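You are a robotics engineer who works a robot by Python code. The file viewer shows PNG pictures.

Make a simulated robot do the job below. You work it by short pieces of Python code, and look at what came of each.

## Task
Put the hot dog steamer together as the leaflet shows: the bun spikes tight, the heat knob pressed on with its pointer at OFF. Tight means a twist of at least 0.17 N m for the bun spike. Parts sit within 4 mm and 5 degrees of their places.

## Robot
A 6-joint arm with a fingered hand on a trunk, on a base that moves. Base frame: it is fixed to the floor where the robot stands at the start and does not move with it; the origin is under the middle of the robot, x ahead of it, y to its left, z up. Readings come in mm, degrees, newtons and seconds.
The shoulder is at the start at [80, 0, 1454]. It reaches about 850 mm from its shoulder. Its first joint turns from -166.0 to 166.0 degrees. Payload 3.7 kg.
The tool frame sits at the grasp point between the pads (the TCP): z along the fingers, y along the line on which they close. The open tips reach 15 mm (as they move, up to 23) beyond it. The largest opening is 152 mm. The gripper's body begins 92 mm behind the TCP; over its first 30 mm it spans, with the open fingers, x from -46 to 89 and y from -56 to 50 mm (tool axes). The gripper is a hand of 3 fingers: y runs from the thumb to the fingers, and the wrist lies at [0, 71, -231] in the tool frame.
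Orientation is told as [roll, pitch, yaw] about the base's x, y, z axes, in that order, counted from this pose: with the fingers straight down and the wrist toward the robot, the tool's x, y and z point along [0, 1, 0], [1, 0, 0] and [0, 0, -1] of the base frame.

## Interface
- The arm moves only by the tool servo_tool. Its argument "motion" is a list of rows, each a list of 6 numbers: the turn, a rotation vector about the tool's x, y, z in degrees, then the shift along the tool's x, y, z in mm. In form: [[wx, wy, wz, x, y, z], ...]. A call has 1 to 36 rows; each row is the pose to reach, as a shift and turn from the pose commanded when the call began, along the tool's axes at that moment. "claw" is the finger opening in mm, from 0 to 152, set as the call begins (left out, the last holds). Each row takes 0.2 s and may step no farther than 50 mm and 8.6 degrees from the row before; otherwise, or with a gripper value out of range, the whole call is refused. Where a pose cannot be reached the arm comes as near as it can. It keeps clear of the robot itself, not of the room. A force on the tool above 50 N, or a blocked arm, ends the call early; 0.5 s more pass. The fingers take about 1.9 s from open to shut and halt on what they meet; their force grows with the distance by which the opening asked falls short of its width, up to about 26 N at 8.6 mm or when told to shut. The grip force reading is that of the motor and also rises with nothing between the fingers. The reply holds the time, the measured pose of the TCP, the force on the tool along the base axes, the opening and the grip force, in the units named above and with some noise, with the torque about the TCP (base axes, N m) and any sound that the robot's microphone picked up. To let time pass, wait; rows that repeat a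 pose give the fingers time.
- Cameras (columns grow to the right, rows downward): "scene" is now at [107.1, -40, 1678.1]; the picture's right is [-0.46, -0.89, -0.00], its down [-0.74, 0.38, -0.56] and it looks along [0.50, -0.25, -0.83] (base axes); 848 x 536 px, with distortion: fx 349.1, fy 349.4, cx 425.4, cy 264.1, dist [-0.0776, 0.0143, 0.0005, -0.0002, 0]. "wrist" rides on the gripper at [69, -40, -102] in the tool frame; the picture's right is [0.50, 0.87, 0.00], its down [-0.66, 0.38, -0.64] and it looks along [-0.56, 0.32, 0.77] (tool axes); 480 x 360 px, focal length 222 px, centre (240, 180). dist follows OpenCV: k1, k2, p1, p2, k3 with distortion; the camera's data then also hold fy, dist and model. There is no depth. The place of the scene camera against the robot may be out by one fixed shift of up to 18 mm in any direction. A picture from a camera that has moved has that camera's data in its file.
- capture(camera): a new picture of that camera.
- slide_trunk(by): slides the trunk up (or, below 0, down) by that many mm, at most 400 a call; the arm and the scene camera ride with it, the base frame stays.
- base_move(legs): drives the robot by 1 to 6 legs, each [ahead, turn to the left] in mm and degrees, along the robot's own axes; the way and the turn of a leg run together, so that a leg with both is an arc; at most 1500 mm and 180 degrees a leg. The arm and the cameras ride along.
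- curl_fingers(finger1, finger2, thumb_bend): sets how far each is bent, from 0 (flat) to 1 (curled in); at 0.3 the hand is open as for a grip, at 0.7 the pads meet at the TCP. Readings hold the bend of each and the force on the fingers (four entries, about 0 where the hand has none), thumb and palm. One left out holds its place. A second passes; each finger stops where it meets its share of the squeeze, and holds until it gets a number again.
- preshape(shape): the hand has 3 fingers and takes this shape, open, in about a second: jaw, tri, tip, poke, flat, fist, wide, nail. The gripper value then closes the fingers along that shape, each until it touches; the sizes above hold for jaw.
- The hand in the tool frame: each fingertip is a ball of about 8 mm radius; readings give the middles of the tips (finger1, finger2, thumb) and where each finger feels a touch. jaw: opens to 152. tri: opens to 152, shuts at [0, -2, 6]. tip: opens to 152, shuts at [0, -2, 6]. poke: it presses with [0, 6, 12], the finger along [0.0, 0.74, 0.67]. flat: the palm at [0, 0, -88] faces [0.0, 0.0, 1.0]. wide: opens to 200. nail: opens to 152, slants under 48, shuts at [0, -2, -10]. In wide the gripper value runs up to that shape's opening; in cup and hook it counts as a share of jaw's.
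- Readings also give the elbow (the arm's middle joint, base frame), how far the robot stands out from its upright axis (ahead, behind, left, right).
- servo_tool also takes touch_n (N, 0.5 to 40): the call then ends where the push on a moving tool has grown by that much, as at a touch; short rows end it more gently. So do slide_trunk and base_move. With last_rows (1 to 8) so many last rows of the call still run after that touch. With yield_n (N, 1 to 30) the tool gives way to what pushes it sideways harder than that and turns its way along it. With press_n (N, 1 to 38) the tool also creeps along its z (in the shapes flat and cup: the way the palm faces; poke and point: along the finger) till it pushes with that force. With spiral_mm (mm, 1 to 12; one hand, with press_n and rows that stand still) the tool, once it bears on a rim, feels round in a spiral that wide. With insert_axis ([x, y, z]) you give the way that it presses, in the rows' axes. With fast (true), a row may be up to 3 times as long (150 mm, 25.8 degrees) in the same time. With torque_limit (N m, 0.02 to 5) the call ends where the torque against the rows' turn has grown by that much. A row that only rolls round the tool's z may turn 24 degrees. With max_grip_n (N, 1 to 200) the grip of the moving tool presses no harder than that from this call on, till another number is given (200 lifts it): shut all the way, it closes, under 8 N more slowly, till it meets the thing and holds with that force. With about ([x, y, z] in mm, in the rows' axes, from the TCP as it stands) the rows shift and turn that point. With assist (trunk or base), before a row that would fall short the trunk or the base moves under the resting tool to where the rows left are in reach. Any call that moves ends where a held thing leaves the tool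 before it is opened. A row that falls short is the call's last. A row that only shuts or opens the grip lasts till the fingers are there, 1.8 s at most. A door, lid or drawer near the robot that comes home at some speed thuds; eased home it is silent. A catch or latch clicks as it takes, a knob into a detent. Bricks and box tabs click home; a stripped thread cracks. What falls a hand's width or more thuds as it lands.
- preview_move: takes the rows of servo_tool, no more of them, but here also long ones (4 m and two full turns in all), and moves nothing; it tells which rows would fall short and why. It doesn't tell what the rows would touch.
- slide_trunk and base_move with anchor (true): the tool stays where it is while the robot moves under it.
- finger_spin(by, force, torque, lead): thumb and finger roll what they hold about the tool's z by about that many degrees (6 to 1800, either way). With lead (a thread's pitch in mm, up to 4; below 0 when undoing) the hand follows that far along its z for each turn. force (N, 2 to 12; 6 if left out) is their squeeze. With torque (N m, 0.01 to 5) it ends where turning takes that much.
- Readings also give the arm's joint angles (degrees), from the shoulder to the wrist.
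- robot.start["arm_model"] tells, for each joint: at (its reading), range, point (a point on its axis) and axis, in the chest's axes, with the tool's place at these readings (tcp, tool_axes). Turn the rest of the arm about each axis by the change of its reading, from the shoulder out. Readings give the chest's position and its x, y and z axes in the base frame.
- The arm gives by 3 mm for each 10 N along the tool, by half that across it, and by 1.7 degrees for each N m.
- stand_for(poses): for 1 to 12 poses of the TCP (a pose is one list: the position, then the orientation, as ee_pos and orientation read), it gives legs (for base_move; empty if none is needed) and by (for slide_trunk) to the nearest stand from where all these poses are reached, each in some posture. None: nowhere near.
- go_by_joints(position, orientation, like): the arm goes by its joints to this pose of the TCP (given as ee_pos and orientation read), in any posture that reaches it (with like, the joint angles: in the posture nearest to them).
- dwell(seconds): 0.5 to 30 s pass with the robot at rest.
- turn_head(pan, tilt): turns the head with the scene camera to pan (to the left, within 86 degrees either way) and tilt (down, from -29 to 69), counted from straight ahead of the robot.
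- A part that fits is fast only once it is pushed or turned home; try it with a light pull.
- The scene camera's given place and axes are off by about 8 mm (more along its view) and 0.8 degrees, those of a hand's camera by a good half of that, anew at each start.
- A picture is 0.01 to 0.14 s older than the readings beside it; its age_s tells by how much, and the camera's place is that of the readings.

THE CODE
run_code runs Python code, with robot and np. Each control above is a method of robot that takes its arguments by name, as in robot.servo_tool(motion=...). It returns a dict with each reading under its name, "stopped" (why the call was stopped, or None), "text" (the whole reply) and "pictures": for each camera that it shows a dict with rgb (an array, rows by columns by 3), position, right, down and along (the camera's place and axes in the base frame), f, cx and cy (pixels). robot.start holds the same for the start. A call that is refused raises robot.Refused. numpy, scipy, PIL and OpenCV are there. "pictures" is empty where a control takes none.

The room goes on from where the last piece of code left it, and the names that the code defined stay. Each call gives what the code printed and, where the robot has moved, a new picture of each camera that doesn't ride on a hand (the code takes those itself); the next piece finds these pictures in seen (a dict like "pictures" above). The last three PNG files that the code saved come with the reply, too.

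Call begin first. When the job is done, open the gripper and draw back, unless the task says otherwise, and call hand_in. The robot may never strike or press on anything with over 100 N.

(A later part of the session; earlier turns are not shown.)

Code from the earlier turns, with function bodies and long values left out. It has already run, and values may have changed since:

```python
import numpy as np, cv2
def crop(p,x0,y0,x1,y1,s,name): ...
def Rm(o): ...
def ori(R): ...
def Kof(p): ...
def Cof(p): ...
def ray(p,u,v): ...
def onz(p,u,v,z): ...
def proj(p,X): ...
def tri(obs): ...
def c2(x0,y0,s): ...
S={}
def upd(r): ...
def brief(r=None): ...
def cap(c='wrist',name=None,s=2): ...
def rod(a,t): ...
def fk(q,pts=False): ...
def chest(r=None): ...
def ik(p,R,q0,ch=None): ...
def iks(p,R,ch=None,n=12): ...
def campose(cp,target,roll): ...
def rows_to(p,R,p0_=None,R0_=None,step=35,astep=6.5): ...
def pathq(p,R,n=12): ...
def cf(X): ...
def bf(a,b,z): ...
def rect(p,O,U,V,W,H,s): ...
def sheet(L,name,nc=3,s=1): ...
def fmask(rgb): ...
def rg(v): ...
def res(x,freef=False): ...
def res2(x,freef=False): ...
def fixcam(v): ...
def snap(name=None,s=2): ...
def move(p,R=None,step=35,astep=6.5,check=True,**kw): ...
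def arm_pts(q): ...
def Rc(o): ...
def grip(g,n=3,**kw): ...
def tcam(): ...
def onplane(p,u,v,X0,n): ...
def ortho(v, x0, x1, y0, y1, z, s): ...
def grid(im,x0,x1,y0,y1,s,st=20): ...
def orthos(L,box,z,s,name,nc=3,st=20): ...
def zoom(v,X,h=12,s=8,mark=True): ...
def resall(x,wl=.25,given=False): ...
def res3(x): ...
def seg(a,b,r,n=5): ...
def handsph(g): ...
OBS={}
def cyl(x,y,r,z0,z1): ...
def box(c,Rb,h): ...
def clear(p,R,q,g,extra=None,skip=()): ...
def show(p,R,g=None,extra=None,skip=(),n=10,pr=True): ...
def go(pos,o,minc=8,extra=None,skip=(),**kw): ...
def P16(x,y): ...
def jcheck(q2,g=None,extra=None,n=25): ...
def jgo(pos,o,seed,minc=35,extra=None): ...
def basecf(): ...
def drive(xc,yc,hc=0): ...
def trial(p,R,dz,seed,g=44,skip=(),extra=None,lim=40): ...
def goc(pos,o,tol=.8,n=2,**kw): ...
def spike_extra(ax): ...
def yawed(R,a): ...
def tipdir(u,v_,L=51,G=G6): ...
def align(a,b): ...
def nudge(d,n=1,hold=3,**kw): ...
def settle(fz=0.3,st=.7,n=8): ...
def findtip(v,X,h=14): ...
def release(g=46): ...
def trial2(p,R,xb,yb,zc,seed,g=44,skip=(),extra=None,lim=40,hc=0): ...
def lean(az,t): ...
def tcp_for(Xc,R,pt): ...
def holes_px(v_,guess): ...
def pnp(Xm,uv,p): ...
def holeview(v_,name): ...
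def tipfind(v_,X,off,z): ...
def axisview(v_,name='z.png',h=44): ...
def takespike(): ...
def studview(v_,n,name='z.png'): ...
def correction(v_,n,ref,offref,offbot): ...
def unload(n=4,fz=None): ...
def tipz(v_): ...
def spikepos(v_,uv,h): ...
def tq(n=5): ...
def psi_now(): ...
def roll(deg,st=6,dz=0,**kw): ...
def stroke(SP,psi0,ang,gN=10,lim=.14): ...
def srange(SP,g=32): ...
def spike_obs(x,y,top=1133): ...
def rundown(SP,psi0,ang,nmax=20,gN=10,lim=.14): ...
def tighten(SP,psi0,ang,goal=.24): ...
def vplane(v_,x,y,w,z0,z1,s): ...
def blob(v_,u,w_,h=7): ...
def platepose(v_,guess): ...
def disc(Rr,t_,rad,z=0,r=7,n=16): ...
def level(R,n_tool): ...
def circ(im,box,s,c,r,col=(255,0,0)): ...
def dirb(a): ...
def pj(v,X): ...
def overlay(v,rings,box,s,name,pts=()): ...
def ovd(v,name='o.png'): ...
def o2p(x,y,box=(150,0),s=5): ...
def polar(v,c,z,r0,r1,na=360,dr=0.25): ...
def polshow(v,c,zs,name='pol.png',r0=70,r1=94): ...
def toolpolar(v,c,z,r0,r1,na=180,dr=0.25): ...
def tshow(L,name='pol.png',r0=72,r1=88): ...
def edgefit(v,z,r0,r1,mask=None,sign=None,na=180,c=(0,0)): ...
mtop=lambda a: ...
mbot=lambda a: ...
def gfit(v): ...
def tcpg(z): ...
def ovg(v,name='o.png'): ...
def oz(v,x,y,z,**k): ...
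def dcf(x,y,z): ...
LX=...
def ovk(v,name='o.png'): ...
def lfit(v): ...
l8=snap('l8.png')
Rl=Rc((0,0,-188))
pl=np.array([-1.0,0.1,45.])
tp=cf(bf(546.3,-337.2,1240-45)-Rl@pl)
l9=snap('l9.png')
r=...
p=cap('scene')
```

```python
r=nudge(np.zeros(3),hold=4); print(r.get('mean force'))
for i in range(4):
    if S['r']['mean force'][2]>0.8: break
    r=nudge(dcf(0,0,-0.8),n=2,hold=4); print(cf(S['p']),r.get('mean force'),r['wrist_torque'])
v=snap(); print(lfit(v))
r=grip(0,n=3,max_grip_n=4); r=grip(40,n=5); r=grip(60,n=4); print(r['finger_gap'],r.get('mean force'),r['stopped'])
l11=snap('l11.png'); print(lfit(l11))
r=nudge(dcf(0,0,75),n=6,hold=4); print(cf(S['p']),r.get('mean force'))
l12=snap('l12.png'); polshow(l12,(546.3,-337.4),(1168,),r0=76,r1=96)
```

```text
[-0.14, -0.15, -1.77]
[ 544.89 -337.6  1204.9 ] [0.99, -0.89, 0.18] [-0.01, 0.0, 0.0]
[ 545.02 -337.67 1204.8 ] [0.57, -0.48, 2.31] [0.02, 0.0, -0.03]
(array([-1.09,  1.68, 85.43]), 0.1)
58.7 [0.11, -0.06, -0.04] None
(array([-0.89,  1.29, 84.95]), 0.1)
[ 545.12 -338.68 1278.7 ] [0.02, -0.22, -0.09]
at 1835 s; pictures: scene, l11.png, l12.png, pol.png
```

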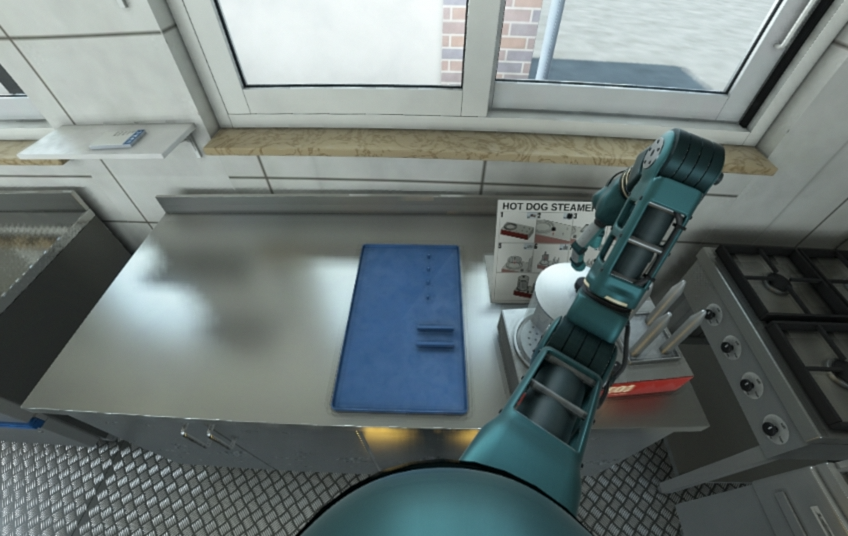

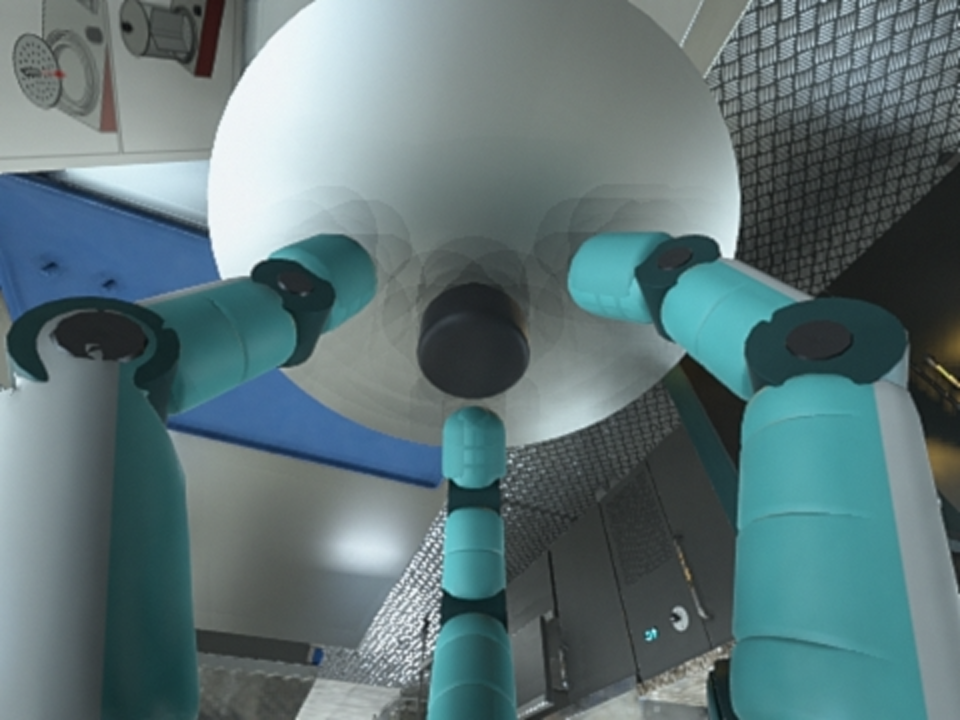

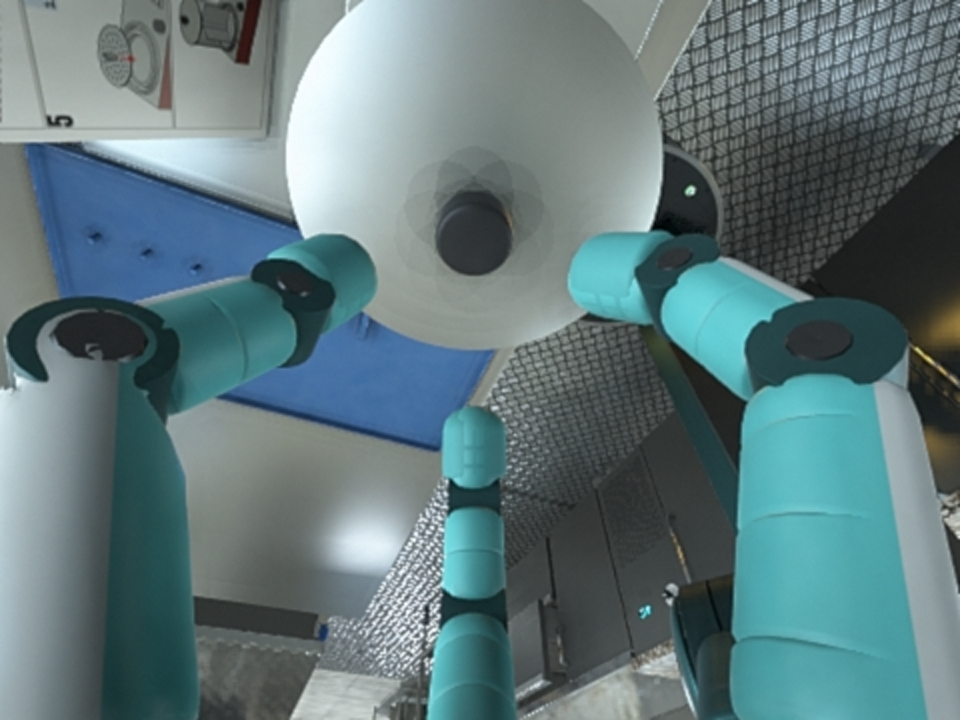

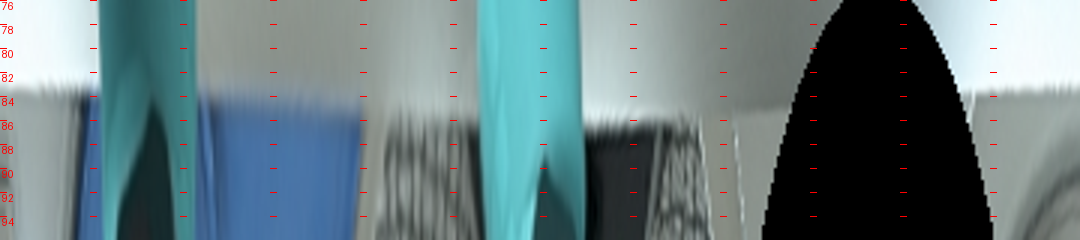

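```python
OBS['lid']=cyl(545.5,-337.6,86,1160,1208)
r=go((610,-120,1290),(0,0,-170),step=25)
r=go((610,200,1290),(0,0,-122),step=25); brief(r)
p1=cap('scene'); crop(p1,470,180,720,410,4,'s1.png')
r=robot.slide_trunk(by=-260); upd(r); print(cf(S['p']),r['stopped'])
r=robot.turn_head(pan=-35,tilt=28); upd(r)
p2=cap('scene'); crop(p2,270,130,600,430,3,'s2.png')
```

```text
err 0.0 q [11, 55, 0, 98, 14, -114, 170] dq 3 {}
err 0.0 q [-21, 62, 0, 77, 23, -104, 157] dq 5 {}
{'t': 1841.1, 'stopped': None, 'ee_pos': [641.9, 8.7, 1293.2], 'orientation': [-0.2, 0.0, -139.3], 'wrist_force': [-0.5, -0.2, -0.7], 'wrist_torque': [-0.03, 0.01, -0.01], 'finger_gap': 58.8, 'grasp_force': 0.0, 'joint angles': [-20.7, 62.7, 0.0, 77.2, 23.1, -104.6, 156.9]}
[ 611.06  199.98 1034.3 ] None
at 1846 s; pictures: scene, s1.png, s2.png
```

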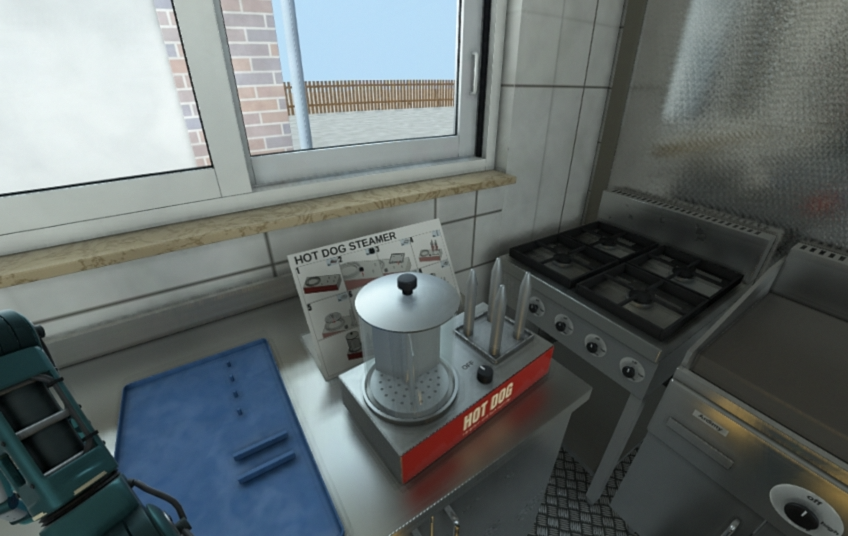

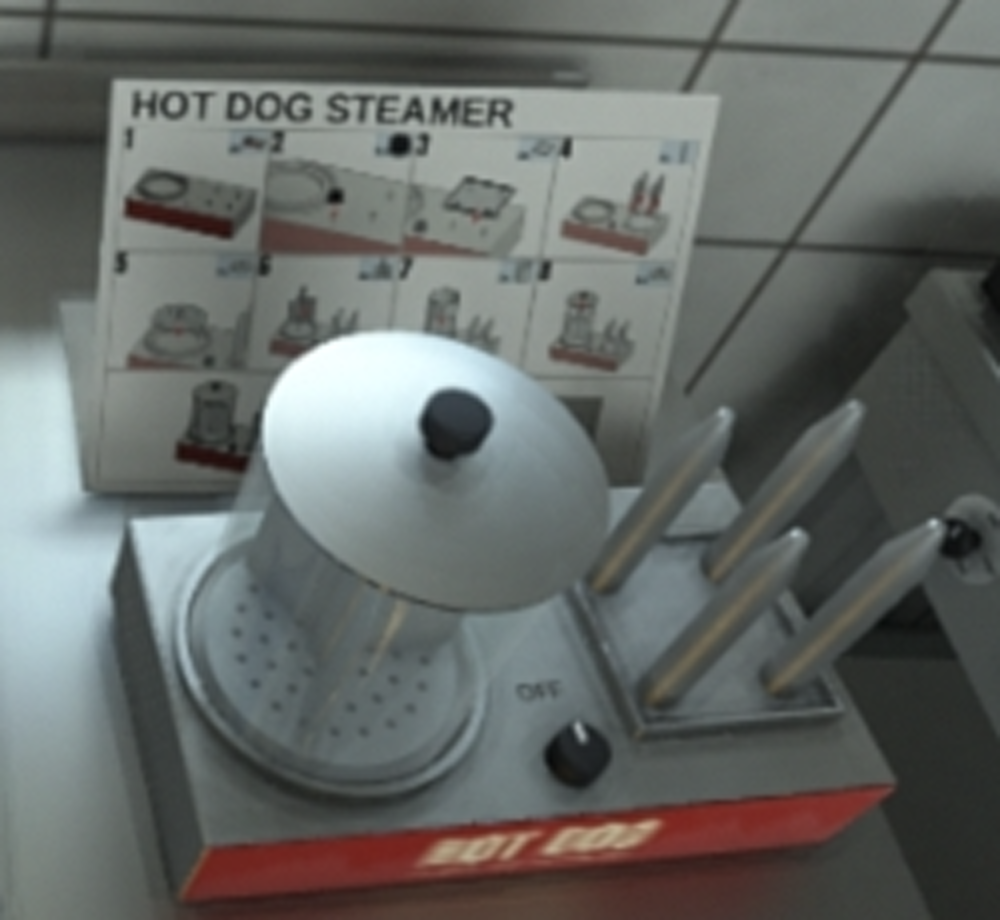

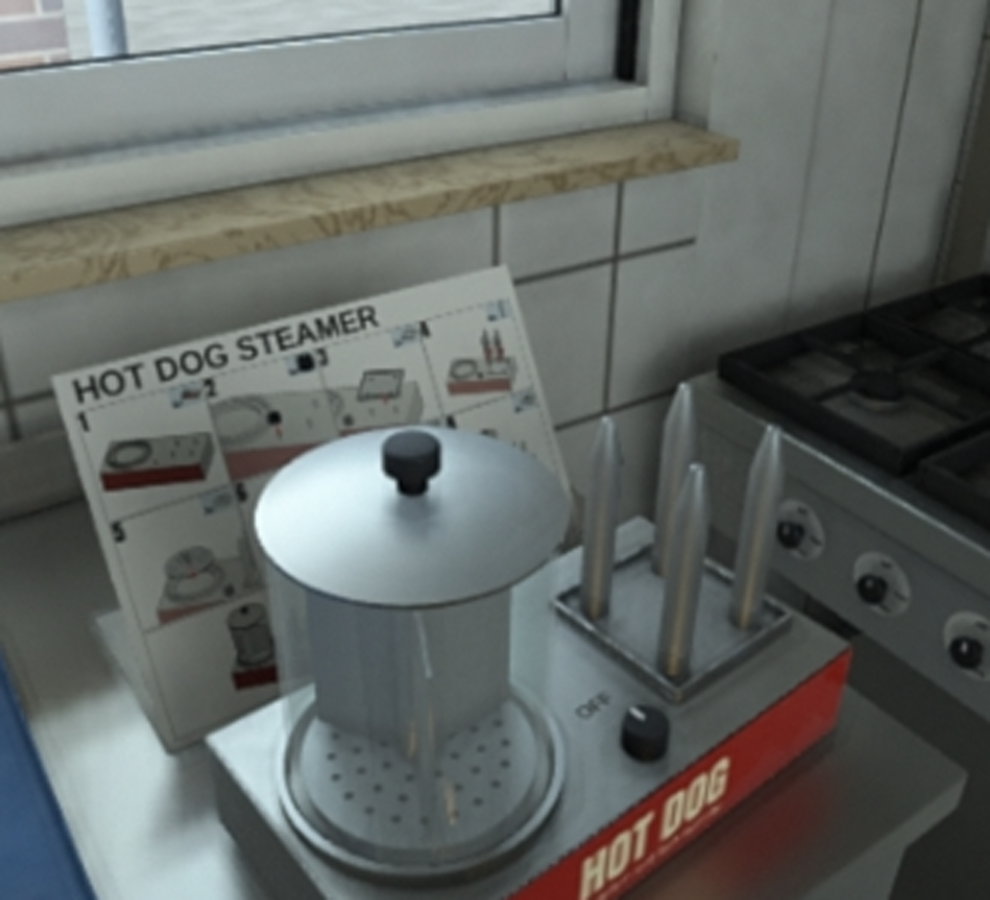

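```python
r=robot.slide_trunk(by=170); upd(r)
r=grip(120,n=5)
r=robot.base_move(legs=[[-200,0]]); upd(r); print(basecf(),cf(S['p']),r['stopped'])
r=robot.turn_head(pan=-28,tilt=35); upd(r)
r=robot.dwell(seconds=3); upd(r); print(r['finger_gap'], r.get('mean force'))
p3=cap('scene'); crop(p3,330,150,570,360,4,'s2.png')
```

```text
(array([-185.37,  -62.91]), 1.0) [ 412.01  193.77 1203.4 ] None
119.4 [0.05, -0.11, 0.02]
at 1857 s; pictures: scene, s2.png
```

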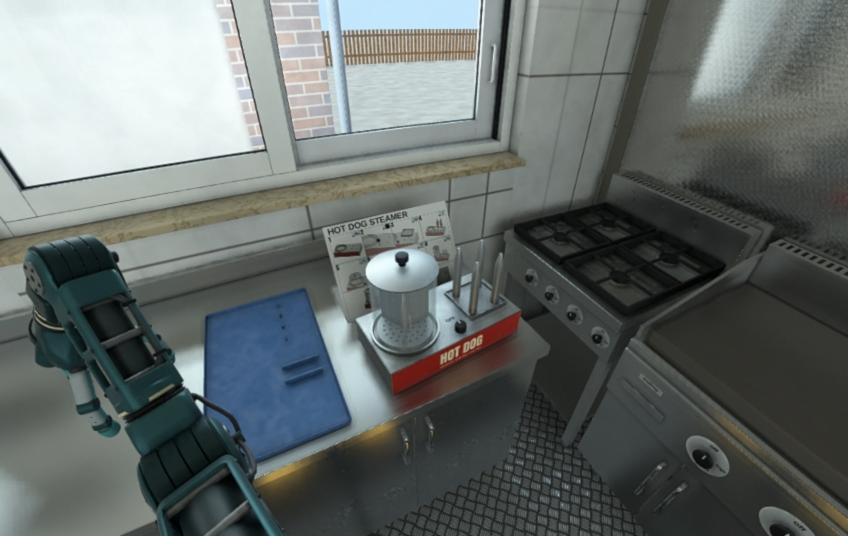

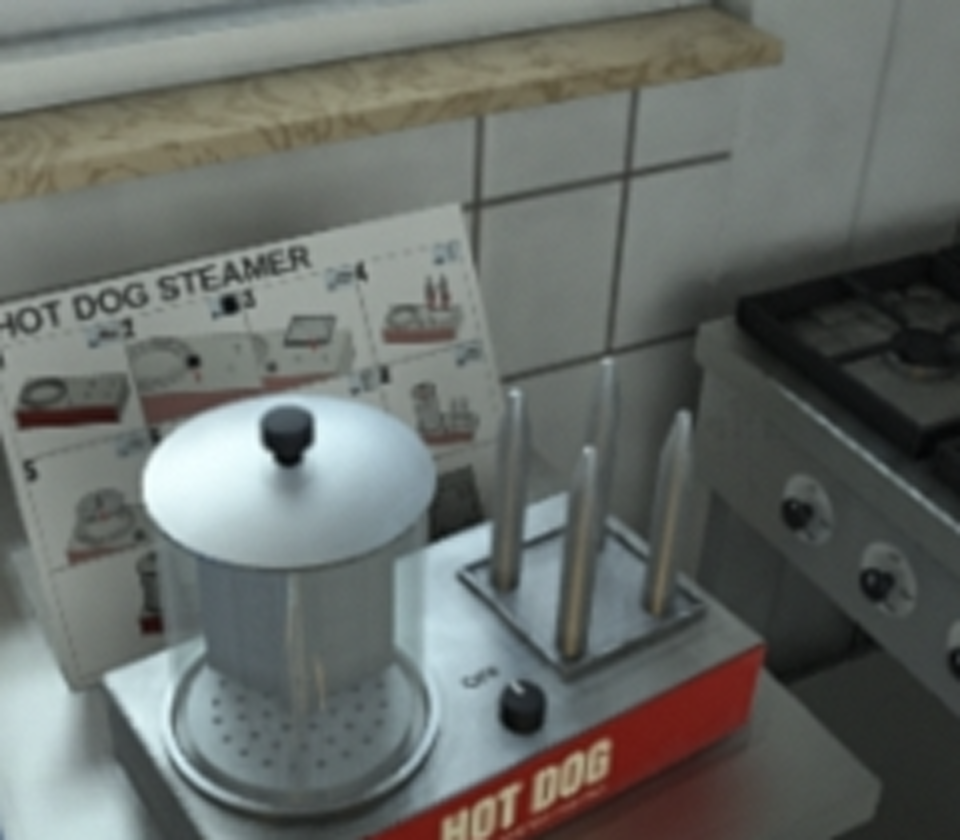

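Request:
hand_in()

```text
Handed in.
```

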